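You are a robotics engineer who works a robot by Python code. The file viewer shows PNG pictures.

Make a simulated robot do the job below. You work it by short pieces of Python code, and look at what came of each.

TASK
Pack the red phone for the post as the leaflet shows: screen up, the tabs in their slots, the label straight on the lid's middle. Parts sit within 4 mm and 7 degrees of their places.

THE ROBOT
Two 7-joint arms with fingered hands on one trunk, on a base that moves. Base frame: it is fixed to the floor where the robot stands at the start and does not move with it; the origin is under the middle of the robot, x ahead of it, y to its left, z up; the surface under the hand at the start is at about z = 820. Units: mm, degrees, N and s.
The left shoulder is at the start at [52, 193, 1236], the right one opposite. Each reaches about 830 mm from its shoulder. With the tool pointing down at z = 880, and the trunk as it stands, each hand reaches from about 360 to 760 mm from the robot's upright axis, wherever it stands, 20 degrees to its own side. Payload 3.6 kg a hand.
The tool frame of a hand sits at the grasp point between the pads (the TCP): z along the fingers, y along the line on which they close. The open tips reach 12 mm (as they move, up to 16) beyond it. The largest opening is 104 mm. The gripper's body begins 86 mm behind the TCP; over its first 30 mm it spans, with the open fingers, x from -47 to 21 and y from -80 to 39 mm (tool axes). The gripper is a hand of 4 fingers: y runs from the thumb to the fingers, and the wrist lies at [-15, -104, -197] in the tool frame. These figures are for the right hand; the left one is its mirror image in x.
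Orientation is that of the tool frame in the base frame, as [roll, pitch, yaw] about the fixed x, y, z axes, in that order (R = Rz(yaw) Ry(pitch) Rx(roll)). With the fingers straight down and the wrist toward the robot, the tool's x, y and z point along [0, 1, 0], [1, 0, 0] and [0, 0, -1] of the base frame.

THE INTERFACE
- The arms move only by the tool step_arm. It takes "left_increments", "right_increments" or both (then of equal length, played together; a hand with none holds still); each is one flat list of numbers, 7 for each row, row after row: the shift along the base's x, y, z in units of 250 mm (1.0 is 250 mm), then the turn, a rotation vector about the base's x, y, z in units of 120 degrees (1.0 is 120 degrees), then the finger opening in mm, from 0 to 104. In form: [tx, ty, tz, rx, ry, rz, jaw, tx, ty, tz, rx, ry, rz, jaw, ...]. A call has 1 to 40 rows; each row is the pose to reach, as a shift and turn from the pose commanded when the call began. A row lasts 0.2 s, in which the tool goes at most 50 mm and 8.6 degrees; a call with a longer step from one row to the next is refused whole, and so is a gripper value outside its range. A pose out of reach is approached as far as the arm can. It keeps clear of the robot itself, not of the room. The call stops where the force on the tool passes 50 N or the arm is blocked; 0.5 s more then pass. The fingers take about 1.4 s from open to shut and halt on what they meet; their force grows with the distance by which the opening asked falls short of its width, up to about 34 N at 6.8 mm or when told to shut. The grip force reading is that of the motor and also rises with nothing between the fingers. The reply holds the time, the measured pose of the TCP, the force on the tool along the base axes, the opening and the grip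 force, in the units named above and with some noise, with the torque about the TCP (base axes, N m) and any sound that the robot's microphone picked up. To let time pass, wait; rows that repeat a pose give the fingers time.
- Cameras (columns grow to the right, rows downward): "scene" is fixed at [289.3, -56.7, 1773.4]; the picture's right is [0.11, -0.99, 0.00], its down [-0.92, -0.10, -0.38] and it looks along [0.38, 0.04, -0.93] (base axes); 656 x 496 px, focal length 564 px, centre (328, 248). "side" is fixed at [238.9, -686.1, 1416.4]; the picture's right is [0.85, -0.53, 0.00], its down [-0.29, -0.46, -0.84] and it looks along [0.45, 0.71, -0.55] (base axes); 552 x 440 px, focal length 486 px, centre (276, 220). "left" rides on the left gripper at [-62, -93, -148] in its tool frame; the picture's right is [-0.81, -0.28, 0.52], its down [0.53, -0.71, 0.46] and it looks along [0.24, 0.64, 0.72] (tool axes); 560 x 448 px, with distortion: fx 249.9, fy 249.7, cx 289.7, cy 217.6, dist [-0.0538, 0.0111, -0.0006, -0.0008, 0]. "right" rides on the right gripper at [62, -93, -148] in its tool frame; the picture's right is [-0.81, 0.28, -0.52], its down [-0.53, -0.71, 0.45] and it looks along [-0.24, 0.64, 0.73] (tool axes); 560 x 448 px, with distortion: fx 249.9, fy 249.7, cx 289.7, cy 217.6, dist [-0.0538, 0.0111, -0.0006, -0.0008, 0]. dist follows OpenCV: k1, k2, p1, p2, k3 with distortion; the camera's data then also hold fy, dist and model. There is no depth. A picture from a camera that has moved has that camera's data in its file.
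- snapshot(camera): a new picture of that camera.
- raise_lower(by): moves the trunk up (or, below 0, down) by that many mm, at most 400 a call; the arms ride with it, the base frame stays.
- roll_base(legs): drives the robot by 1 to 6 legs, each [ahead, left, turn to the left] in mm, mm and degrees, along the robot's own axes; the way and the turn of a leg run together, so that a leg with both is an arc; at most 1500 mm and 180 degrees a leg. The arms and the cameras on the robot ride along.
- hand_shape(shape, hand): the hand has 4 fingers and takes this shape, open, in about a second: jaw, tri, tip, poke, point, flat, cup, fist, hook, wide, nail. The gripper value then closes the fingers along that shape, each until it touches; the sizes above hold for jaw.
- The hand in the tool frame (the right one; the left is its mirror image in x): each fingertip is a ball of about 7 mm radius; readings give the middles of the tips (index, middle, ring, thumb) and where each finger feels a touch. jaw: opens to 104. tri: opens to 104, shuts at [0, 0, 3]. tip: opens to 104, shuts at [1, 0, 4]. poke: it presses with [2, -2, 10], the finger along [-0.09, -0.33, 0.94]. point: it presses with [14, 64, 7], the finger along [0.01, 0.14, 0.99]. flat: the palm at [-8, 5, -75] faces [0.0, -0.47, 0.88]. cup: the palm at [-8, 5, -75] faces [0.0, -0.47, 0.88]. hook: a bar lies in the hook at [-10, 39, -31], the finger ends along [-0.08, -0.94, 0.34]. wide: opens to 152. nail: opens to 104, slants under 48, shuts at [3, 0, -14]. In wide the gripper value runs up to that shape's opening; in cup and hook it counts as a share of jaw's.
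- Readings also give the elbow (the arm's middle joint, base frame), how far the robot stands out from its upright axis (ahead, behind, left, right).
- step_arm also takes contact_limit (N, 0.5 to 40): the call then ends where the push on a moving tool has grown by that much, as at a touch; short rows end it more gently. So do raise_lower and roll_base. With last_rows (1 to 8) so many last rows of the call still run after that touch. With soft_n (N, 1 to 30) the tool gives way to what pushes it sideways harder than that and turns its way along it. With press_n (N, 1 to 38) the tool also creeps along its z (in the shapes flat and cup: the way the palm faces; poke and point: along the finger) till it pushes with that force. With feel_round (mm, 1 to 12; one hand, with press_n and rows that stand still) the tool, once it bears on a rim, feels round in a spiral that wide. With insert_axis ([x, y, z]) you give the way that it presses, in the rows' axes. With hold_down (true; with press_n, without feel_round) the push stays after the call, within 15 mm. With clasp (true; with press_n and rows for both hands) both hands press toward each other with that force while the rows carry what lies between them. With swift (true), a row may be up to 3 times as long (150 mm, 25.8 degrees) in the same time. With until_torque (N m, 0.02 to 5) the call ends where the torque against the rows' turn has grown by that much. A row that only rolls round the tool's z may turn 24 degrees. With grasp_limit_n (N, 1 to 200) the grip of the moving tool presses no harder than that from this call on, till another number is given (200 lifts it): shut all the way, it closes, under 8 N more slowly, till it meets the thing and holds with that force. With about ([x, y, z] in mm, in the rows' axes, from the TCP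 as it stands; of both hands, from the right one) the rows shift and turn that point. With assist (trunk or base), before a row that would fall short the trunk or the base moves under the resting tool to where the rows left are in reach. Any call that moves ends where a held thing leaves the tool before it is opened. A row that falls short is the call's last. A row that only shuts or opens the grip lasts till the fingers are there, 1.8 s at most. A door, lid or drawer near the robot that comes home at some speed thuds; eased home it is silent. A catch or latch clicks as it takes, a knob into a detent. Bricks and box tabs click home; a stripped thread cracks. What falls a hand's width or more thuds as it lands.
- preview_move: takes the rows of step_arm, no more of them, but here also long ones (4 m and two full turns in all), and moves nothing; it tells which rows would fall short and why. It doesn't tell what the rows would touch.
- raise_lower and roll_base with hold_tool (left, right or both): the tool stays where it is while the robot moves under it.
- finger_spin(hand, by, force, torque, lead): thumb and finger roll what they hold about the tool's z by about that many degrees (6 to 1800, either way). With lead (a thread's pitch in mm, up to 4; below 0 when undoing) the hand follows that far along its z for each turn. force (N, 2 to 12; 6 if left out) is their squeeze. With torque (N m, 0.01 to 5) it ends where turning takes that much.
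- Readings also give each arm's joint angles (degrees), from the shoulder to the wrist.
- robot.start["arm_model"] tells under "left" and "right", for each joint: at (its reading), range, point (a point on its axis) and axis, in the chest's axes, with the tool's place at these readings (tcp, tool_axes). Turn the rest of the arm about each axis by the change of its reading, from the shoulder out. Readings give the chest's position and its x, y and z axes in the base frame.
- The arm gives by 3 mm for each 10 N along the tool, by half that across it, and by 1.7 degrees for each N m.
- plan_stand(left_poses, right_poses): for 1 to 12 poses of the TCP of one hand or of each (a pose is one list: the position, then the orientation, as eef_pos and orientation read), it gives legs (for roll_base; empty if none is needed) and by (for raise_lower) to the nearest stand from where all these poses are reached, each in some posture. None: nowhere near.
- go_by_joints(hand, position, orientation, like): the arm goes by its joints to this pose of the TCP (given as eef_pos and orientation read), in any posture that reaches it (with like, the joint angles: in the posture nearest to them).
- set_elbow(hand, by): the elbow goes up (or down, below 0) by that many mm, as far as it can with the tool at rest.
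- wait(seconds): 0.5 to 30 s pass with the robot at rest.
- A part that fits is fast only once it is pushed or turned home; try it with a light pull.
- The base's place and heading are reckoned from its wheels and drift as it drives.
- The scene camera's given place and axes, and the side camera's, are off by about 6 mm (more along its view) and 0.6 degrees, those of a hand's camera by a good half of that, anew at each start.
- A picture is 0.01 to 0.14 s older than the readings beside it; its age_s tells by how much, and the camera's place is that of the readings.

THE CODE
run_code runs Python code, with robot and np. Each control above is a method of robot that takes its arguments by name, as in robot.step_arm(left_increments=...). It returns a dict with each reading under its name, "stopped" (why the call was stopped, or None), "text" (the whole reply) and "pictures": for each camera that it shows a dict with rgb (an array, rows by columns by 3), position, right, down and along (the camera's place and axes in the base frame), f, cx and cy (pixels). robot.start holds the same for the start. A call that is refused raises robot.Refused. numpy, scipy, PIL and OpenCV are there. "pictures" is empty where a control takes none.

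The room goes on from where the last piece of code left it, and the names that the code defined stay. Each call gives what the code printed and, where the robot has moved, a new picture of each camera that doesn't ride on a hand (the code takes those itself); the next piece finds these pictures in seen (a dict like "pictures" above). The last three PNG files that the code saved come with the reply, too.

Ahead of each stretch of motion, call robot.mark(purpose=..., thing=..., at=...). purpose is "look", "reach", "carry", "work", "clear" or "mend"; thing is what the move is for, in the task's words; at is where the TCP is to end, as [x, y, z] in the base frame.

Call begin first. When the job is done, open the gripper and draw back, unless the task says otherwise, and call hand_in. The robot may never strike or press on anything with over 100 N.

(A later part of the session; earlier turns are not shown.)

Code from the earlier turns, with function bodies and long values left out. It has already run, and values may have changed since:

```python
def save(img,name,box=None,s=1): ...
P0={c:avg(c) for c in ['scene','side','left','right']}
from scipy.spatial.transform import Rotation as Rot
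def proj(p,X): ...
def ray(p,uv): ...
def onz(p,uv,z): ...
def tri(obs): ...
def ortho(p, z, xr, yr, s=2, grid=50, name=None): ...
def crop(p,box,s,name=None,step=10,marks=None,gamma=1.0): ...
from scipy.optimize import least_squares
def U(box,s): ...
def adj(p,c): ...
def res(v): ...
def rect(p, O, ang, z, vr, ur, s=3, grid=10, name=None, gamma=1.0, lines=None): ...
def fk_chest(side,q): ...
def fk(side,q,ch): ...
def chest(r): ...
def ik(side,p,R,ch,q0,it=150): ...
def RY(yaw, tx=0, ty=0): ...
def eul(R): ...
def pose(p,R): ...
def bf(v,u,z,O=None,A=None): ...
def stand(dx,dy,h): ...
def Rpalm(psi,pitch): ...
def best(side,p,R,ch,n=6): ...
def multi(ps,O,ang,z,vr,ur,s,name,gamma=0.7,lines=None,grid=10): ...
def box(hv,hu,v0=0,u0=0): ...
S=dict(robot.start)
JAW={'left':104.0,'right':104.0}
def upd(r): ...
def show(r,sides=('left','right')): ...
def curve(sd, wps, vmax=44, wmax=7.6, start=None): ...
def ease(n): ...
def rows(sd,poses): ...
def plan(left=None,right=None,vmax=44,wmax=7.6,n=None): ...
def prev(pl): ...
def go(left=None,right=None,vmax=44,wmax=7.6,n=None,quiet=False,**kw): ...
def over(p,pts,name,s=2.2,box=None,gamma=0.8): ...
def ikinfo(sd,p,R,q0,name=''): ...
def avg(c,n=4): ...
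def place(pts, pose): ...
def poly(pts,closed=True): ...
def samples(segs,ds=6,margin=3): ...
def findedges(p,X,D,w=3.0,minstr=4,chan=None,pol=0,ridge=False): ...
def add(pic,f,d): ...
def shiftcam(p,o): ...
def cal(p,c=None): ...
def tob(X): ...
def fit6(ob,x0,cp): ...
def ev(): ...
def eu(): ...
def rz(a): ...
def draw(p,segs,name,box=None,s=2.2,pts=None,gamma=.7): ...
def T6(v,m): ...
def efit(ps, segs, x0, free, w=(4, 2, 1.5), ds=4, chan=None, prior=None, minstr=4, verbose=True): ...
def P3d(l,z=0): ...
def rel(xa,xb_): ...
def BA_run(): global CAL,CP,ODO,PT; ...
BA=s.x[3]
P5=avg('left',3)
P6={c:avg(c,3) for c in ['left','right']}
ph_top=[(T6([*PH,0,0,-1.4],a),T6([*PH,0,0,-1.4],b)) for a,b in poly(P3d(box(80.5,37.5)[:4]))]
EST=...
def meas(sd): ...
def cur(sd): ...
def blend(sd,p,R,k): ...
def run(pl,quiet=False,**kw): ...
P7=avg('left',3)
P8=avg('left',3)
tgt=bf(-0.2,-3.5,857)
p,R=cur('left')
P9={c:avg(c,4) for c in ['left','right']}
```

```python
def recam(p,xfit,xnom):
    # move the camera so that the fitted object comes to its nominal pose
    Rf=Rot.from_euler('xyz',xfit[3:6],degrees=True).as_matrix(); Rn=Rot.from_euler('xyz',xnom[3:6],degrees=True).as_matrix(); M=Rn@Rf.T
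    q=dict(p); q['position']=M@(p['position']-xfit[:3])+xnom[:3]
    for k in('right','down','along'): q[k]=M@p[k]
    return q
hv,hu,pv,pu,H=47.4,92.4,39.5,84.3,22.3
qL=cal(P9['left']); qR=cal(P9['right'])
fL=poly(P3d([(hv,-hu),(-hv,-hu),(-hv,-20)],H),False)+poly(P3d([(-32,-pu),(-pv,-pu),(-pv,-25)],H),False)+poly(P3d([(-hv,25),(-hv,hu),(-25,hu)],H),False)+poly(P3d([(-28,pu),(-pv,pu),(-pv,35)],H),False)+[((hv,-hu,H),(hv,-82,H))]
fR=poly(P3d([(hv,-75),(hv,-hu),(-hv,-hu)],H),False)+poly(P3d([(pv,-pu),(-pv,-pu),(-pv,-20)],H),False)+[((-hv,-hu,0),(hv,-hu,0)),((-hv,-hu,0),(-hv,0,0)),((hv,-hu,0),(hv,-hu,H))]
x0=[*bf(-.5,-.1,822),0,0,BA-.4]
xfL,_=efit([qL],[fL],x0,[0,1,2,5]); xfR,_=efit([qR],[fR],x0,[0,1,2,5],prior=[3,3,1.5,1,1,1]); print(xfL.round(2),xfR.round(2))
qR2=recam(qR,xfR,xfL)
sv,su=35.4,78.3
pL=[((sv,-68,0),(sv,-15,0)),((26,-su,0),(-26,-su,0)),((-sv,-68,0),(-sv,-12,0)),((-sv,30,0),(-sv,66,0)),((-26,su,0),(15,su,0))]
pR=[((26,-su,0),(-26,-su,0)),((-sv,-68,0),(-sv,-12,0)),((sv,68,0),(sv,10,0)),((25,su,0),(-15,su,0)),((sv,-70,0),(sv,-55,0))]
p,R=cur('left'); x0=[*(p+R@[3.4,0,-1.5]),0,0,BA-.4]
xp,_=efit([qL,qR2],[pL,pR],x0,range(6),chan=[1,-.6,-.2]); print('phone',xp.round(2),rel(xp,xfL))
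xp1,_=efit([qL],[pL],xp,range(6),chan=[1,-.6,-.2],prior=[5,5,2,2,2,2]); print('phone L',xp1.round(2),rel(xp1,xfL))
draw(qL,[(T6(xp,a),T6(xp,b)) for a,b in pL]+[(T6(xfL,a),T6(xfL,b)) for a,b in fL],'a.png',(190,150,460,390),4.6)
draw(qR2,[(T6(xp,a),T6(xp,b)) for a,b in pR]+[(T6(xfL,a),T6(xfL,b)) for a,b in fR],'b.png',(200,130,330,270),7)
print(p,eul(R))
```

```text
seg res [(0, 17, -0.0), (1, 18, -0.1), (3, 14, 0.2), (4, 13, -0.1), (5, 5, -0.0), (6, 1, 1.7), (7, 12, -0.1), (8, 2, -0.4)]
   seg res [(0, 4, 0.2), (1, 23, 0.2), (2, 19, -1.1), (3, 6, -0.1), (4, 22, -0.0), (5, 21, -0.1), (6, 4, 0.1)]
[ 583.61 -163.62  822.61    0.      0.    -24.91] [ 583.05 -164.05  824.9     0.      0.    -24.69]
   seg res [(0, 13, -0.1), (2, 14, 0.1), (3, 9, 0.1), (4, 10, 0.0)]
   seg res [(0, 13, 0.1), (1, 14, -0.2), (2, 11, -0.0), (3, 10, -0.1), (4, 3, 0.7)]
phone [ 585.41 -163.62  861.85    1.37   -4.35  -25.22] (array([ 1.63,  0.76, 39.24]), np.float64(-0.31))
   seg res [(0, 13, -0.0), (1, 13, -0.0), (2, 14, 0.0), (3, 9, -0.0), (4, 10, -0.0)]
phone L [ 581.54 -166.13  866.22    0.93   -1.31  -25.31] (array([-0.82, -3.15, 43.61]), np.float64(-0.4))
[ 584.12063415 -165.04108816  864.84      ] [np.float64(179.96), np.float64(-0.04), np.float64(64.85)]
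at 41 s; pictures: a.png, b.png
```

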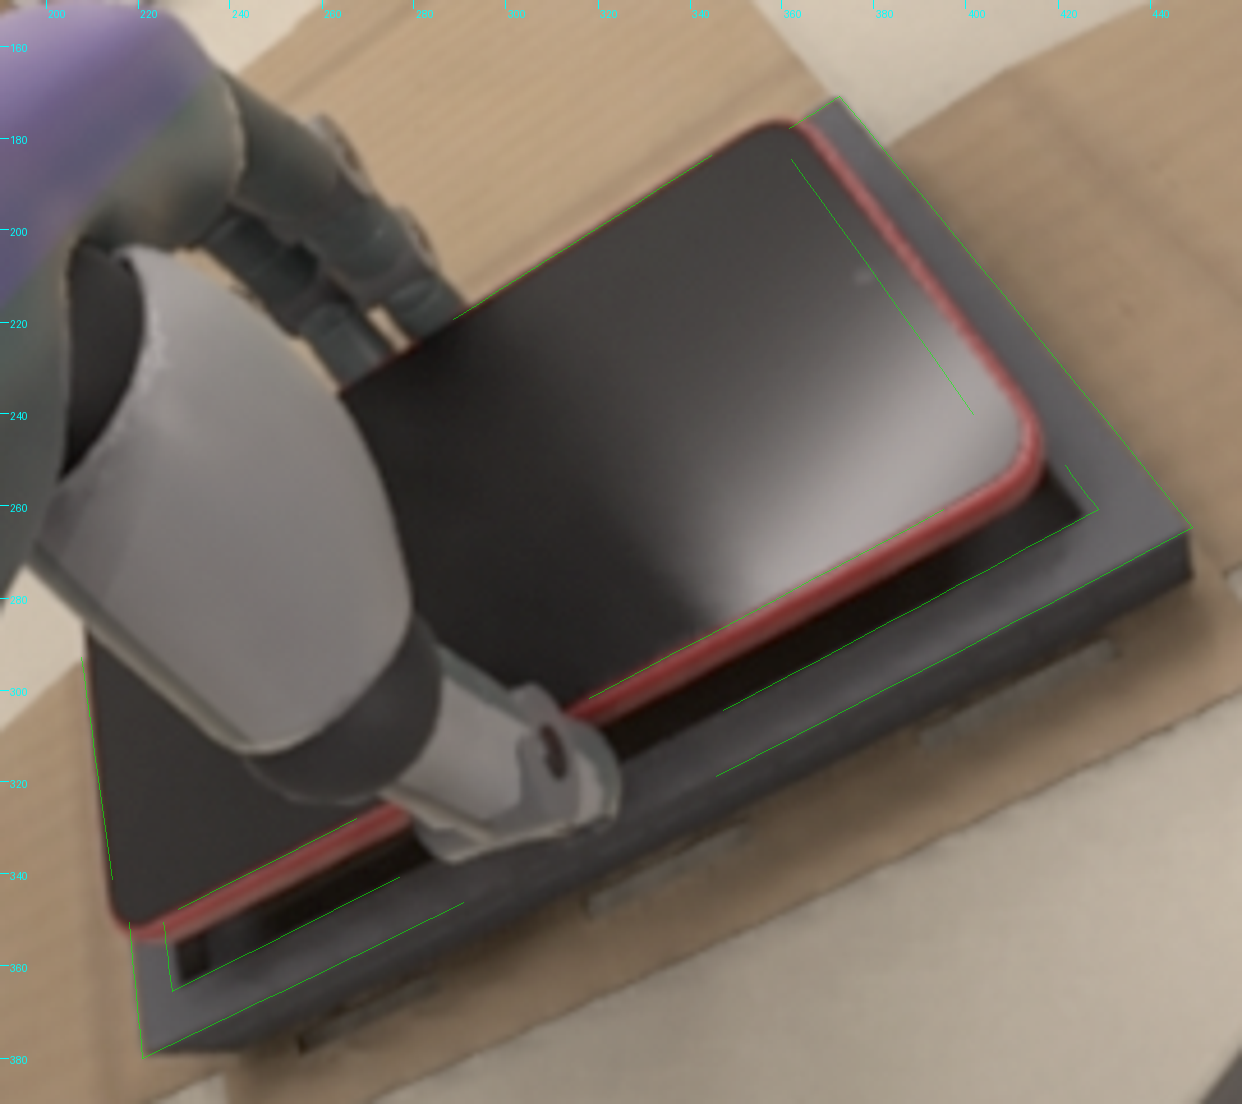

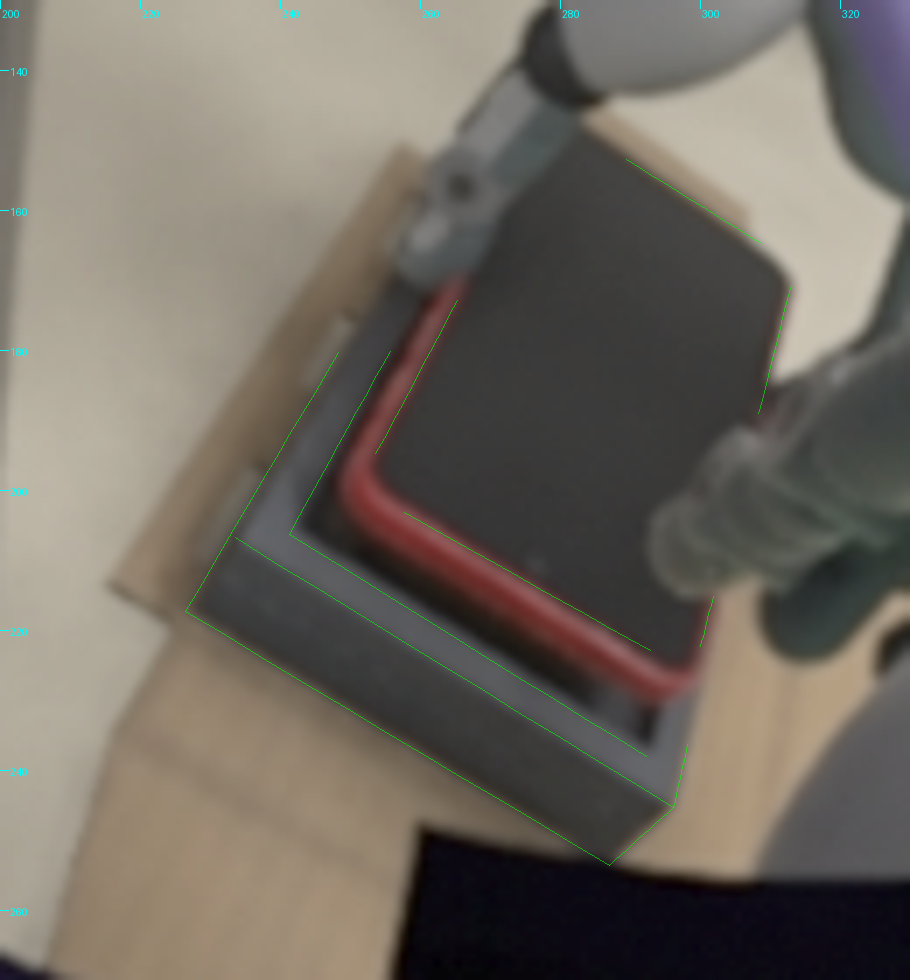

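```python
def gfit(ps,segf,x0,sig0,w=(4,2,1.5),ds=4,chan=None,minstr=4):
    # segf(x) -> list (per picture) of world segments
    x=np.array(x0,float); x0=x.copy(); sig0=np.array(sig0,float); free=np.where(sig0>0)[0]
    ns=[[max(2,int(np.linalg.norm(np.array(b)-a)/ds)) for a,b in sg] for sg in segf(x)]
    def pts(x):
        out=[]
        for sg,nn in zip(segf(x),ns):
            X=[];D=[];I=[]
            for i,((a,b),n) in enumerate(zip(sg,nn)):
                a=np.array(a,float);b=np.array(b,float);L=np.linalg.norm(b-a); t=np.linspace(min(.3,3/L),1-min(.3,3/L),n)
                X.append(a+t[:,None]*(b-a)); D.append(np.tile((b-a)/L,(n,1))); I+=[i]*n
            out.append((np.concatenate(X),np.concatenate(D),np.array(I)))
        return out
    chs=chan if isinstance(chan,tuple) else [chan]*len(ps)
    for ww in w:
        E=[findedges(p,X,D,ww,minstr,ch) for p,(X,D,I),ch in zip(ps,pts(x),chs)]
        def f(y):
            z=x.copy(); z[free]=y
            return np.concatenate([(((proj(p,X)-e)*n).sum(1)/0.5)[ok] for p,(X,D,I),(e,n,ok) in zip(ps,pts(z),E)]+[(z-x0)[free]/sig0[free]])
        s=least_squares(f,x[free],loss='soft_l1'); x[free]=s.x
    for p,(X,D,I),(e,n,ok) in zip(ps,pts(x),E):
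        r=((proj(p,X)-e)*n).sum(1); print('   seg res',[(int(i),int((ok&(I==i)).sum()),round(float(np.median(r[ok&(I==i)])),1) if (ok&(I==i)).any() else None) for i in np.unique(I)])
    return x
def W(x,sg): return [(T6(x,a),T6(x,b)) for a,b in sg]
def fvis(hv,hu,pv,pu,H): return poly(P3d([(hv,-30),(hv,-hu),(-hv,-hu),(-hv,-45)],H),False)+poly(P3d([(pv,-20),(pv,-pu),(-pv,-pu),(-pv,-45)],H),False)+poly(P3d([(-hv,15),(-hv,hu),(0,hu)],H),False)+poly(P3d([(-5,pu),(-pv,pu),(-pv,70)],H),False)+[((-hv,-hu,0),(-hv,-45,0)),((-hv,hu,H),(-hv,hu,0)),((-hv,-hu,H),(-hv,-hu,0))]
q5=cal(P5)
x=gfit([q5],lambda x:[W(x,fvis(*x[6:]))],[584.8,-161.7,822.5,0,0,-25.1,47.3,92.3,39.3,83.2,22.3],[3,3,3,.2,.2,1,.5,.3,1,1,1]); print(x.round(2))
draw(q5,W(x,fvis(*x[6:])),'a.png',(160,150,430,400),4.6)
hv,hu,pv,pu,H=x[6:]
def fvis2(): return poly(P3d([(hv,-hu),(-hv,-hu),(-hv,-20)],H),False)+poly(P3d([(-30,-pu),(-pv,-pu),(-pv,-25)],H),False)+poly(P3d([(-hv,25),(-hv,hu),(-25,hu)],H),False)+poly(P3d([(-28,pu),(-pv,pu),(-pv,35)],H),False)+[((hv,-hu,H),(hv,-82,H)),((-hv,-hu,0),(-hv,-30,0)),((-hv,hu,H),(-hv,hu,0))]
fL=fvis2()
fR=poly(P3d([(hv,-75),(hv,-hu),(-hv,-hu)],H),False)+poly(P3d([(pv,-pu),(-pv,-pu),(-pv,-60)],H),False)+[((-hv,-hu,0),(hv,-hu,0)),((-hv,-hu,0),(-hv,0,0)),((hv,-hu,0),(hv,-hu,H))]
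q6=cal(P6['right'])
fR6=fR+poly(P3d([(-hv,hu),(hv,hu),(hv,0)],H),False)+poly(P3d([(-pv,pu),(pv,pu),(pv,0)],H),False)
xfL=gfit([qL],lambda x:[W(x,fL)],xfL,[3,3,3,.1,.1,1]); xfR=gfit([q6],lambda x:[W(x,fR6)],xfL,[3,3,3,.1,.1,1]); print(xfL.round(2),xfR.round(2))
qR2=recam(q6,xfR,xfL); qR2['rgb']=P9['right']['rgb']
def pvis(sv,su): return [[((sv,-68,0),(sv,-15,0)),((26,-su,0),(-26,-su,0)),((-sv,-68,0),(-sv,-12,0)),((-sv,30,0),(-sv,66,0)),((-26,su,0),(15,su,0))],[((26,-su,0),(-26,-su,0)),((-sv,-68,0),(-sv,-12,0)),((sv,68,0),(sv,10,0)),((25,su,0),(-15,su,0)),((sv,-70,0),(sv,-55,0))]]
xp=gfit([qL,qR2],lambda x:[W(x,s_) for s_ in pvis(*x[6:])],[*xp1[:2]+[1,1],864,1,-1.5,-25.3,35.4,78.3],[4,4,4,2,2,2,1,1],chan=[1,-.6,-.2],w=(3,2,1.5)); print('phone',xp.round(2),rel(xp,xfL))
draw(qL,W(xp,pvis(*xp[6:])[0])+W(xfL,fL),'b.png',(190,150,460,390),4.6)
draw(qR2,W(xp,pvis(*xp[6:])[1])+W(xfL,fR),'c.png',(200,130,330,270),7)
```

```text
seg res [(0, 14, 0.0), (1, 8, 0.2), (2, 11, -0.1), (3, 15, 0.0), (4, 19, 0.1), (5, 9, 0.1), (6, 19, 0.0), (7, 11, 0.3), (8, 8, 0.3), (9, 3, 0.2), (10, 7, 0.1), (11, 4, 0.0), (12, 5, -0.4)]
[ 5.8524e+02 -1.6236e+02  8.1422e+02 -7.0000e-02 -3.0000e-02 -2.4900e+01
  4.7610e+01  9.2170e+01  4.0010e+01  8.2690e+01  3.0520e+01]
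   seg res [(0, 17, 0.0), (1, 18, 0.1), (2, 2, -0.4), (3, 14, -0.0), (4, 14, 0.2), (5, 5, 0.2), (6, 2, 0.2), (7, 11, 0.1), (8, 2, 0.2), (9, 9, -0.3), (10, 6, 0.2)]
   seg res [(0, 4, -0.1), (1, 23, 0.0), (2, 5, -0.2), (3, 4, 0.4), (4, 19, -0.2), (5, 21, -0.8), (6, 4, 0.5), (7, 8, 0.1), (8, 11, -0.6), (9, 18, 0.1), (10, 12, -0.2)]
[ 5.8384e+02 -1.6389e+02  8.1465e+02  2.0000e-02 -6.0000e-02 -2.4940e+01] [ 5.8584e+02 -1.6297e+02  8.1476e+02  2.0000e-01 -2.2000e-01 -2.5230e+01]
   seg res [(0, 13, -0.0), (1, 12, -0.0), (2, 14, 0.1), (3, 8, -0.0), (4, 10, 0.0)]
   seg res [(0, 12, -0.0), (1, 6, -0.5), (2, 10, -0.1), (3, 10, -0.0), (4, 3, 0.1)]
phone [ 582.22 -166.04  865.26    0.99   -1.5   -25.26   35.53   78.78] (array([-0.57, -2.63, 50.6 ]), np.float64(-0.33))
at 41 s; pictures: a.png, b.png, c.png
```

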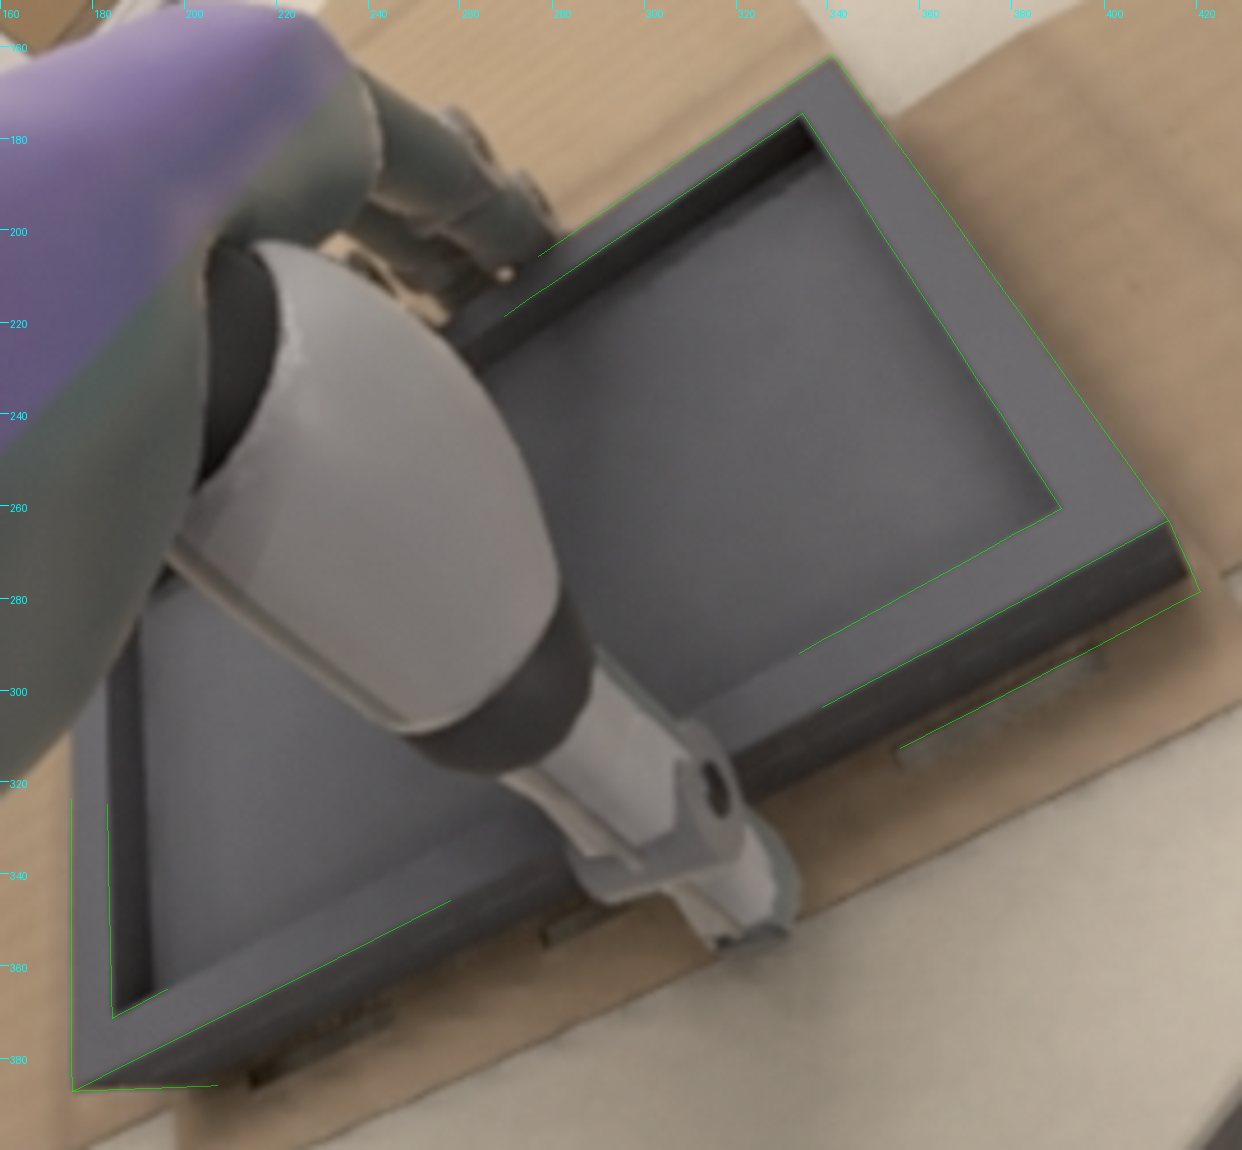

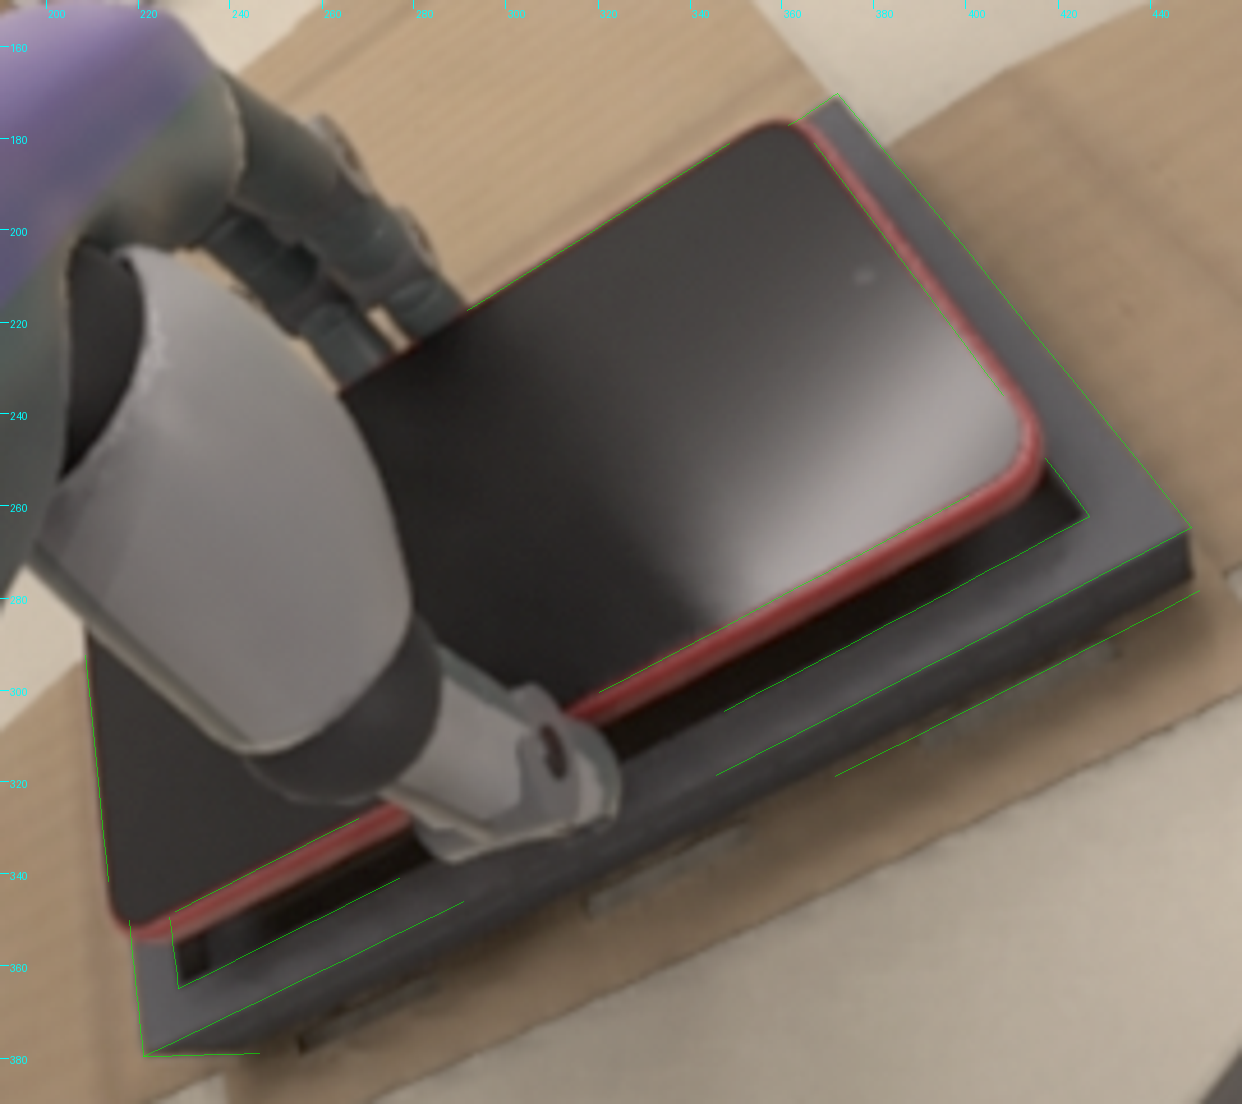

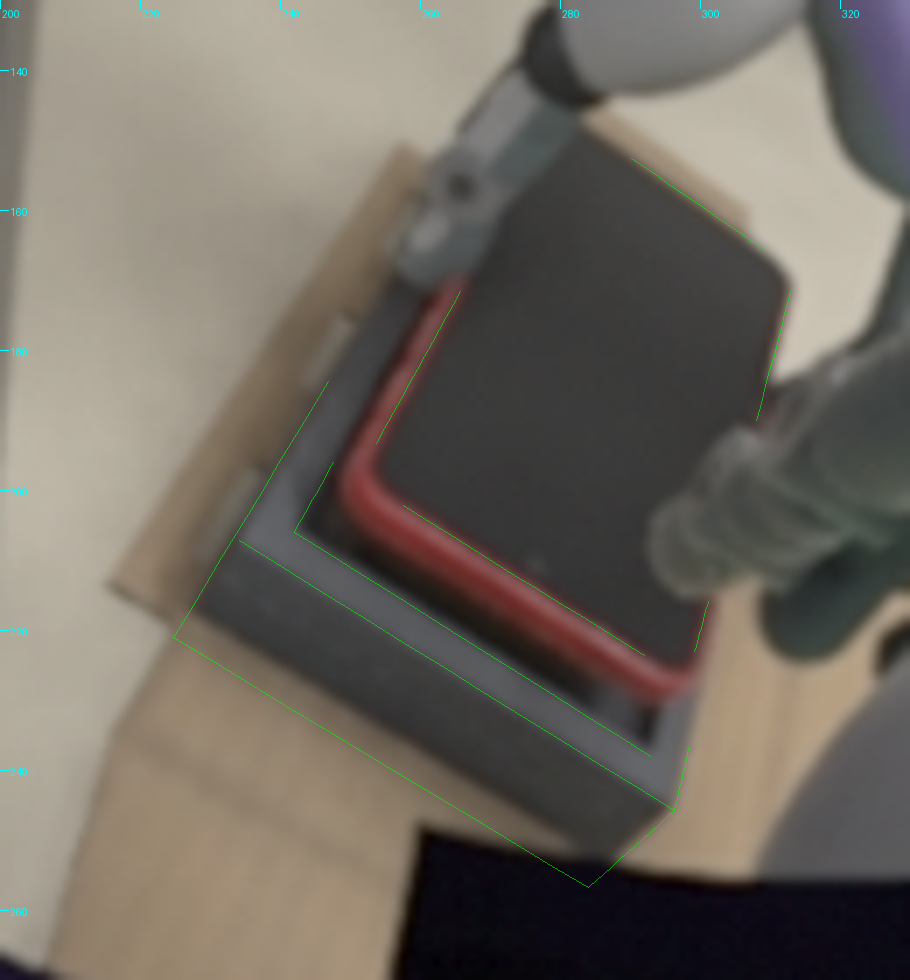

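```python
H=22.3
def tool_of(p):
    sd=p['cam']; p0=robot.start[sd+'_eef_pos']; R0=Rot.from_euler('xyz',robot.start[sd+'_orientation'],degrees=True).as_matrix()
    c0=P0[sd]; B0=np.stack([c0['right'],c0['down'],c0['along']],1); Rt=R0.T@B0; ct=R0.T@(c0['position']-p0)
    B=np.stack([p['right'],p['down'],p['along']],1); R=B@Rt.T
    return p['position']-R@ct,R
for nm,pp in (('P5',P5),('P6',P6['left']),('P7',P7),('P8',P8),('P9',P9['left'])):
    t,R=tool_of(pp); print(nm,t.round(1),np.round(eul(R),2))
def intool(pp,x):
    t,R=tool_of(pp); return (R.T@(x[:3]-t)).round(2)
print('P9 phone in tool',intool(P9['left'],xp))
for pp in (P6['left'],P7,P8):
    q=cal(pp)
    sg=lambda sv,su:[((68,sv,0),(15,sv,0)),((su,26,0),(su,-26,0)),((68,-sv,0),(12,-sv,0)),((-45,-sv,0),(-66,-sv,0)),((-su,-26,0),(-su,15,0))]
    x=gfit([q],lambda x:[W(x,sg(35.5,78.6))],[624.1,188.5,840.7,0,0,-1.4],[4,4,4,.1,.1,1],chan=[1,-.6,-.2],w=(4,2,1.5)); print(x.round(2),intool(pp,x))
draw(q,W(x,sg(35.5,78.6)),'a.png',(190,150,460,390),4.6)
```

```text
P5 [ 577.3 -182.4  837.5] [-180.      0.19   64.69]
P6 [625.8 187.1 870. ] [ 1.7981e+02 -1.1000e-01  1.7850e+02]
P7 [625.5 191.2 839.5] [1.7989e+02 3.0000e-02 1.7870e+02]
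P8 [625.5 190.8 839.7] [1.7992e+02 1.0000e-01 1.7865e+02]
P9 [ 584.5 -168.2  865.4] [ 1.7996e+02 -5.0000e-02  6.4790e+01]
P9 phone in tool [ 0.99 -2.99  0.16]
   seg res [(0, 13, -0.3), (1, 13, -0.1), (2, 14, 0.2), (3, 5, 0.0), (4, 10, -0.3)]
[ 6.2590e+02  1.8744e+02  8.4139e+02  3.1000e-01 -1.7000e-01 -1.4100e+00] [-0.19  0.27 28.65]
   seg res [(0, 13, -0.2), (1, 13, -0.1), (2, 14, 0.1), (3, 5, -0.0), (4, 10, -0.2)]
[ 6.2453e+02  1.8762e+02  8.4057e+02  3.2000e-01 -3.4000e-01 -1.5100e+00] [ 0.88 -3.56 -1.12]
   seg res [(0, 13, -0.3), (1, 13, -0.1), (2, 14, 0.2), (3, 5, -0.0), (4, 10, -0.1)]
[ 6.2473e+02  1.8719e+02  8.4065e+02  3.7000e-01 -3.6000e-01 -9.5000e-01] [ 0.71 -3.66 -0.91]
at 41 s; pictures: a.png
```

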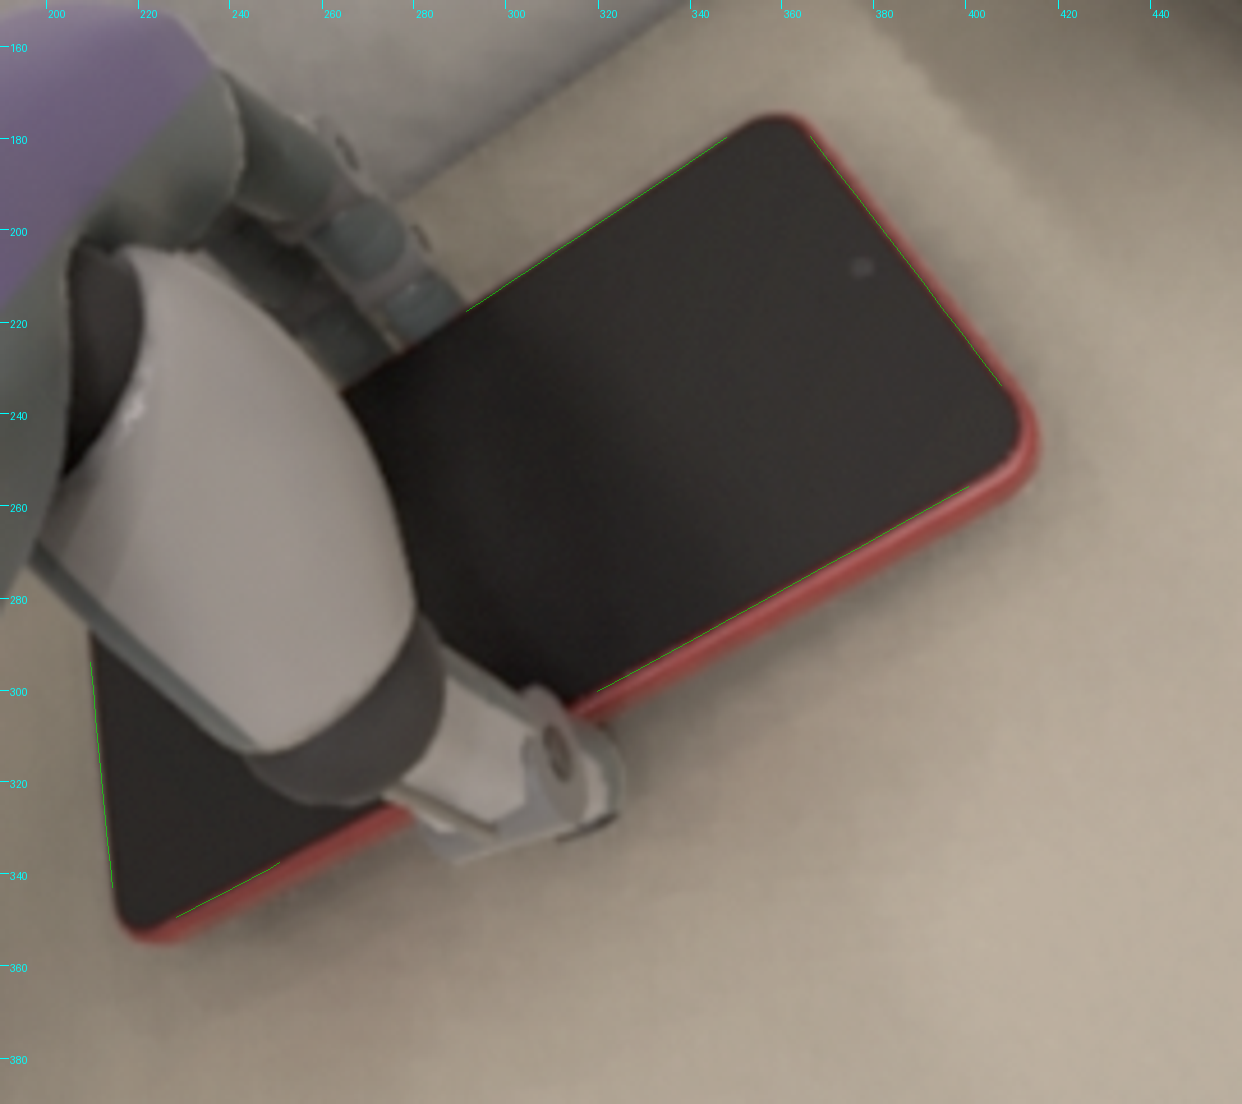

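```python
p,R=cur('left'); p1=p+0.6*ev()+2.6*eu(); R1=rz(0.3)@R
r=run({'left':[(p1+[0,0,-dz],R1,0) for dz in (3,5.5,7)]},contact_limit=2)
P10={c:avg(c,4) for c in ['left','right']}
qL=cal(P10['left'])
fLt=poly(P3d([(hv,-hu),(-hv,-hu),(-hv,-25)],H),False)+poly(P3d([(-33,-pu),(-pv,-pu),(-pv,-30)],H),False)+poly(P3d([(-hv,30),(-hv,hu),(-25,hu)],H),False)+[((hv,-hu,H),(hv,-84,H))]
xfL=gfit([qL],lambda x:[W(x,fLt)],[584.5,-163,822.6,0,0,-24.94],[3,3,1,.05,.05,1],w=(3,2,1.5)); print(xfL.round(2))
fRt=poly(P3d([(hv,-75),(hv,-hu),(-hv,-hu)],H),False)+poly(P3d([(pv,-pu),(-pv,-pu),(-pv,-60)],H),False)+[((-hv,-hu,0),(hv,-hu,0)),((-hv,-hu,0),(-hv,0,0)),((hv,-hu,0),(hv,-hu,H))]+poly(P3d([(-hv,hu),(hv,hu),(hv,0)],H),False)+poly(P3d([(-pv,pu),(pv,pu),(pv,0)],H),False)
xfR=gfit([q6],lambda x:[W(x,fRt)],xfL,[3,3,3,.1,.1,1]); print(xfR.round(2))
qR2=recam(q6,xfR,xfL); qR2['rgb']=P10['right']['rgb']
t,Rt=tool_of(P10['left'])
xp=gfit([qL,qR2],lambda x:[W(x,s_) for s_ in pvis(*x[6:])],[*(t+Rt@[1,-3,.2]),1,-1.5,-25,35.5,78.7],[3,3,3,1,1,1,.3,.3],chan=[1,-.6,-.2],w=(3,2,1.5)); print('phone',xp.round(2),rel(xp,xfL))
draw(qL,W(xp,pvis(*xp[6:])[0])+W(xfL,fLt),'b.png',(190,150,460,390),4.6)
draw(qR2,W(xp,pvis(*xp[6:])[1])+W(xfL,fRt[:7]),'c.png',(200,130,330,270),7)
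```

```text
t 42.8 stopped stopped in row 3 (left hand): the force on the tool changed by as much as was asked; the commanded pose now lies on the row's line, as far along as the tool got
  left [585.0, -163.1, 858.3] [179.9, 0.0, 64.9] F [0.5, 0.1, -1.4] M [-0.02, -0.03, 0.03] w 70.1 17.9 
     q [37.8, 8.5, -50.9, 115.9, 0.8, -86.6, 29.6] elb [356.1, 118.1, 944.0] tips [[-5.8, 43.5, 4.8], [11.1, 44.2, 3.6], [27.0, 42.8, 0.1], [-1.5, -42.9, 2.9]]
  > left_touch: [[-5.5, 38.5, 4.1], [10.9, 38.6, 4.5], [26.5, 37.8, -0.3], [-1.3, -37.8, 2.4]]
  > left joints allow a turn about the tool's z of: [220.0, -60.0]
  > stopped in row 3 (left hand): the force on the tool changed by as much as was asked; the commanded pose now lies on the row's line, as far along as the tool got
   seg res [(0, 17, 0.0), (1, 16, 0.0), (2, 2, -0.6), (3, 13, -0.1), (4, 11, -0.1), (5, 5, 0.0), (6, 2, 0.2)]
[ 584.4  -162.58  822.24    0.      0.    -24.96]
   seg res [(0, 4, -0.1), (1, 23, -0.0), (2, 5, -0.3), (3, 4, 0.5), (4, 22, -0.2), (5, 23, -0.6), (6, 4, 0.5), (7, 10, 0.1), (8, 12, -0.5), (9, 18, 0.1), (10, 13, -0.2)]
[ 5.8588e+02 -1.6280e+02  8.2278e+02  2.3000e-01 -9.0000e-02 -2.5210e+01]
   seg res [(0, 13, -0.1), (1, 13, -0.0), (2, 13, 0.1), (3, 8, -0.0), (4, 10, -0.0)]
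   seg res [(0, 13, 0.0), (1, 1, -0.7), (2, 2, -0.5), (3, 9, -0.0), (4, 3, 0.1)]
phone [ 584.18 -162.86  858.04    0.88   -1.08  -24.46   35.57   78.6 ] (array([-0.08, -0.34, 35.8 ]), np.float64(0.49))
at 43 s; pictures: scene, side, b.png, c.png
```

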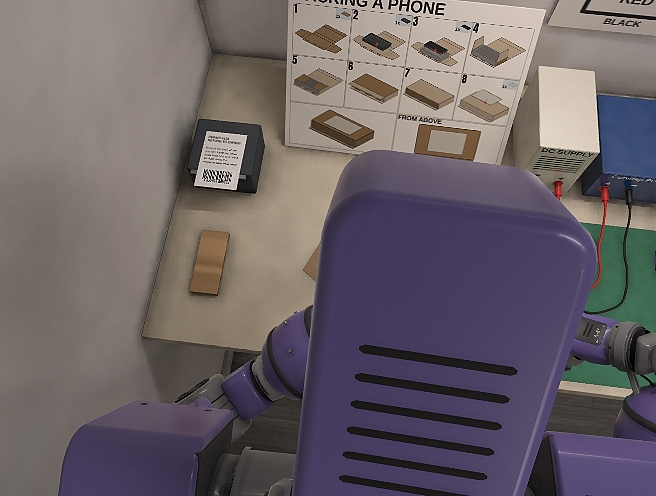

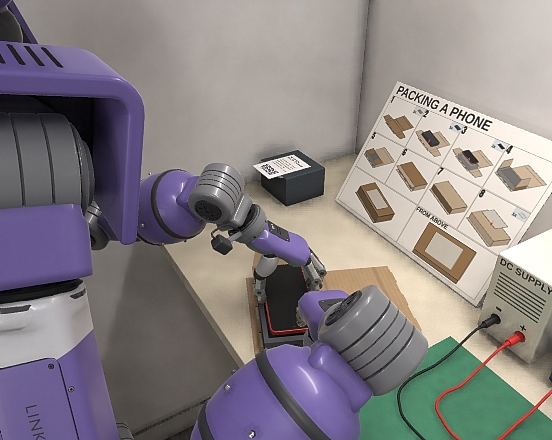

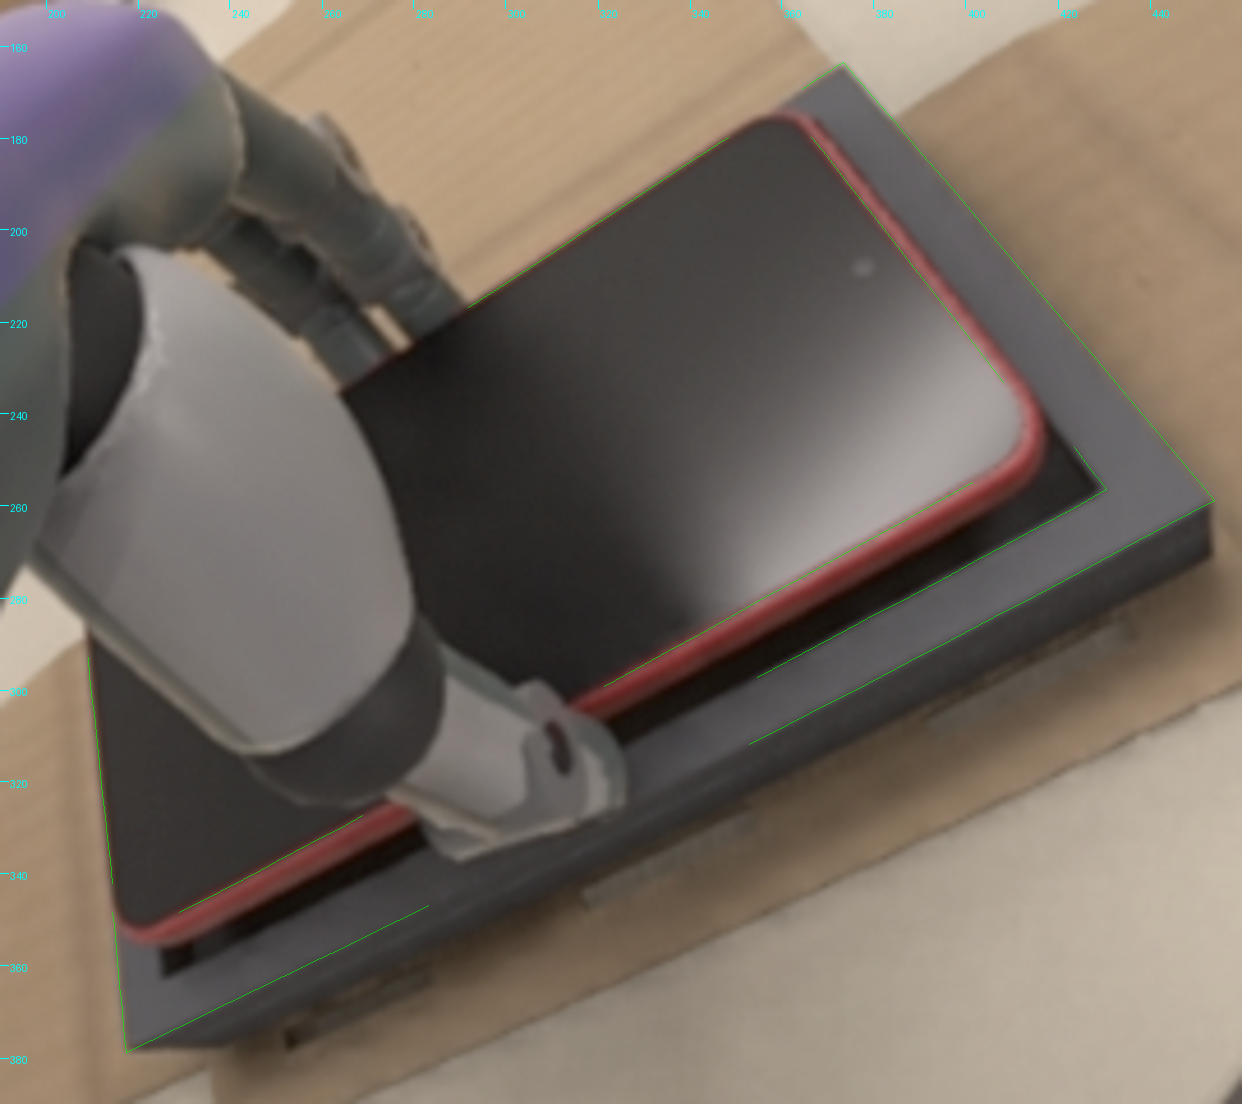

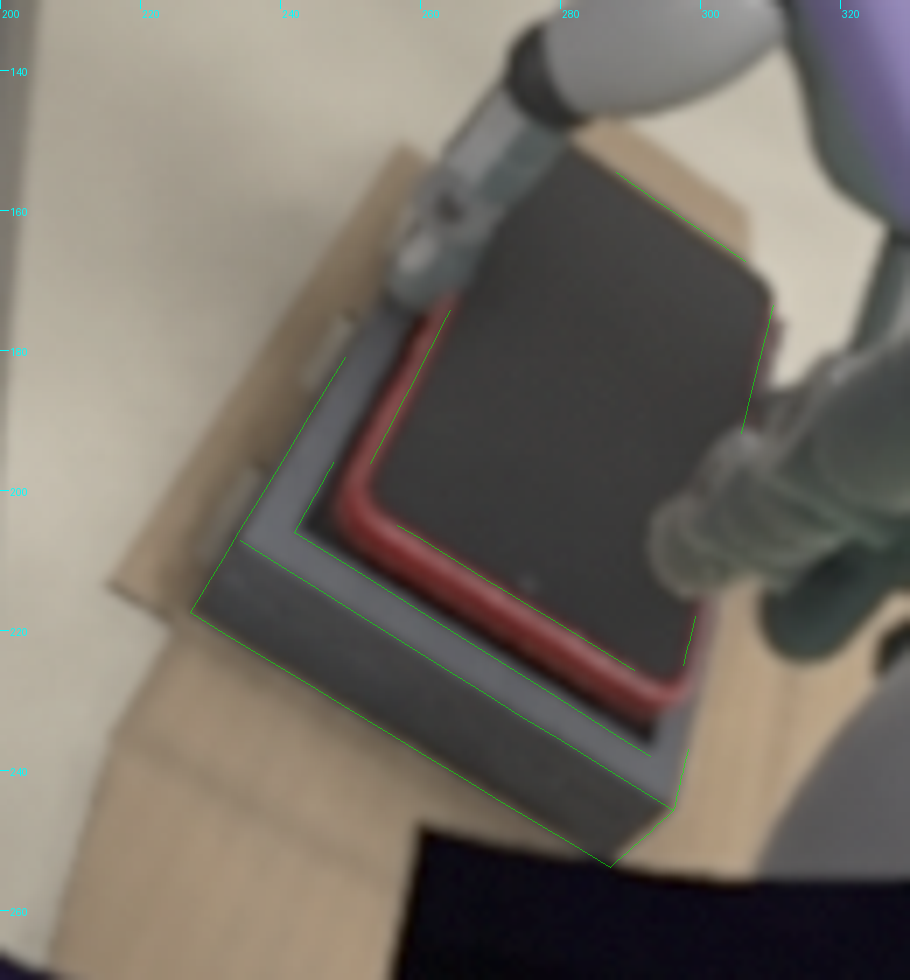

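```python
p,R=cur('left')
robot.mark(purpose='clear',thing='red phone',at=[float(x) for x in p+[0,0,25]])
r=run({'left':[(p,R,77),(p,R,82),(p,R,82)]})
P11={c:avg(c,3) for c in ['left','right']}
crop(P11['left'],(140,120,560,420),3,'a.png',gamma=.65)
crop(P11['right'],(200,130,330,270),7,'b.png',gamma=.7)
```

```text
t 44.2 stopped None
  left [585.1, -163.2, 858.4] [179.9, 0.0, 64.9] F [0.8, 0.2, -0.4] M [0.04, 0.01, 0.0] w 83.1 0.1 
     q [37.8, 8.5, -50.9, 115.8, 0.8, -86.6, 29.6] elb [356.1, 118.1, 944.0] tips [[-5.6, 48.0, 4.0], [11.7, 47.6, 3.1], [26.8, 48.4, -0.4], [0.2, -50.2, 3.2]]
  > left_mean force: [0.06, -0.01, 0.0]
  > right_mean force: [0.01, 0.07, -0.17]
  > left joints allow a turn about the tool's z of: [220.0, -60.0]
at 44 s; pictures: scene, side, a.png, b.png
```

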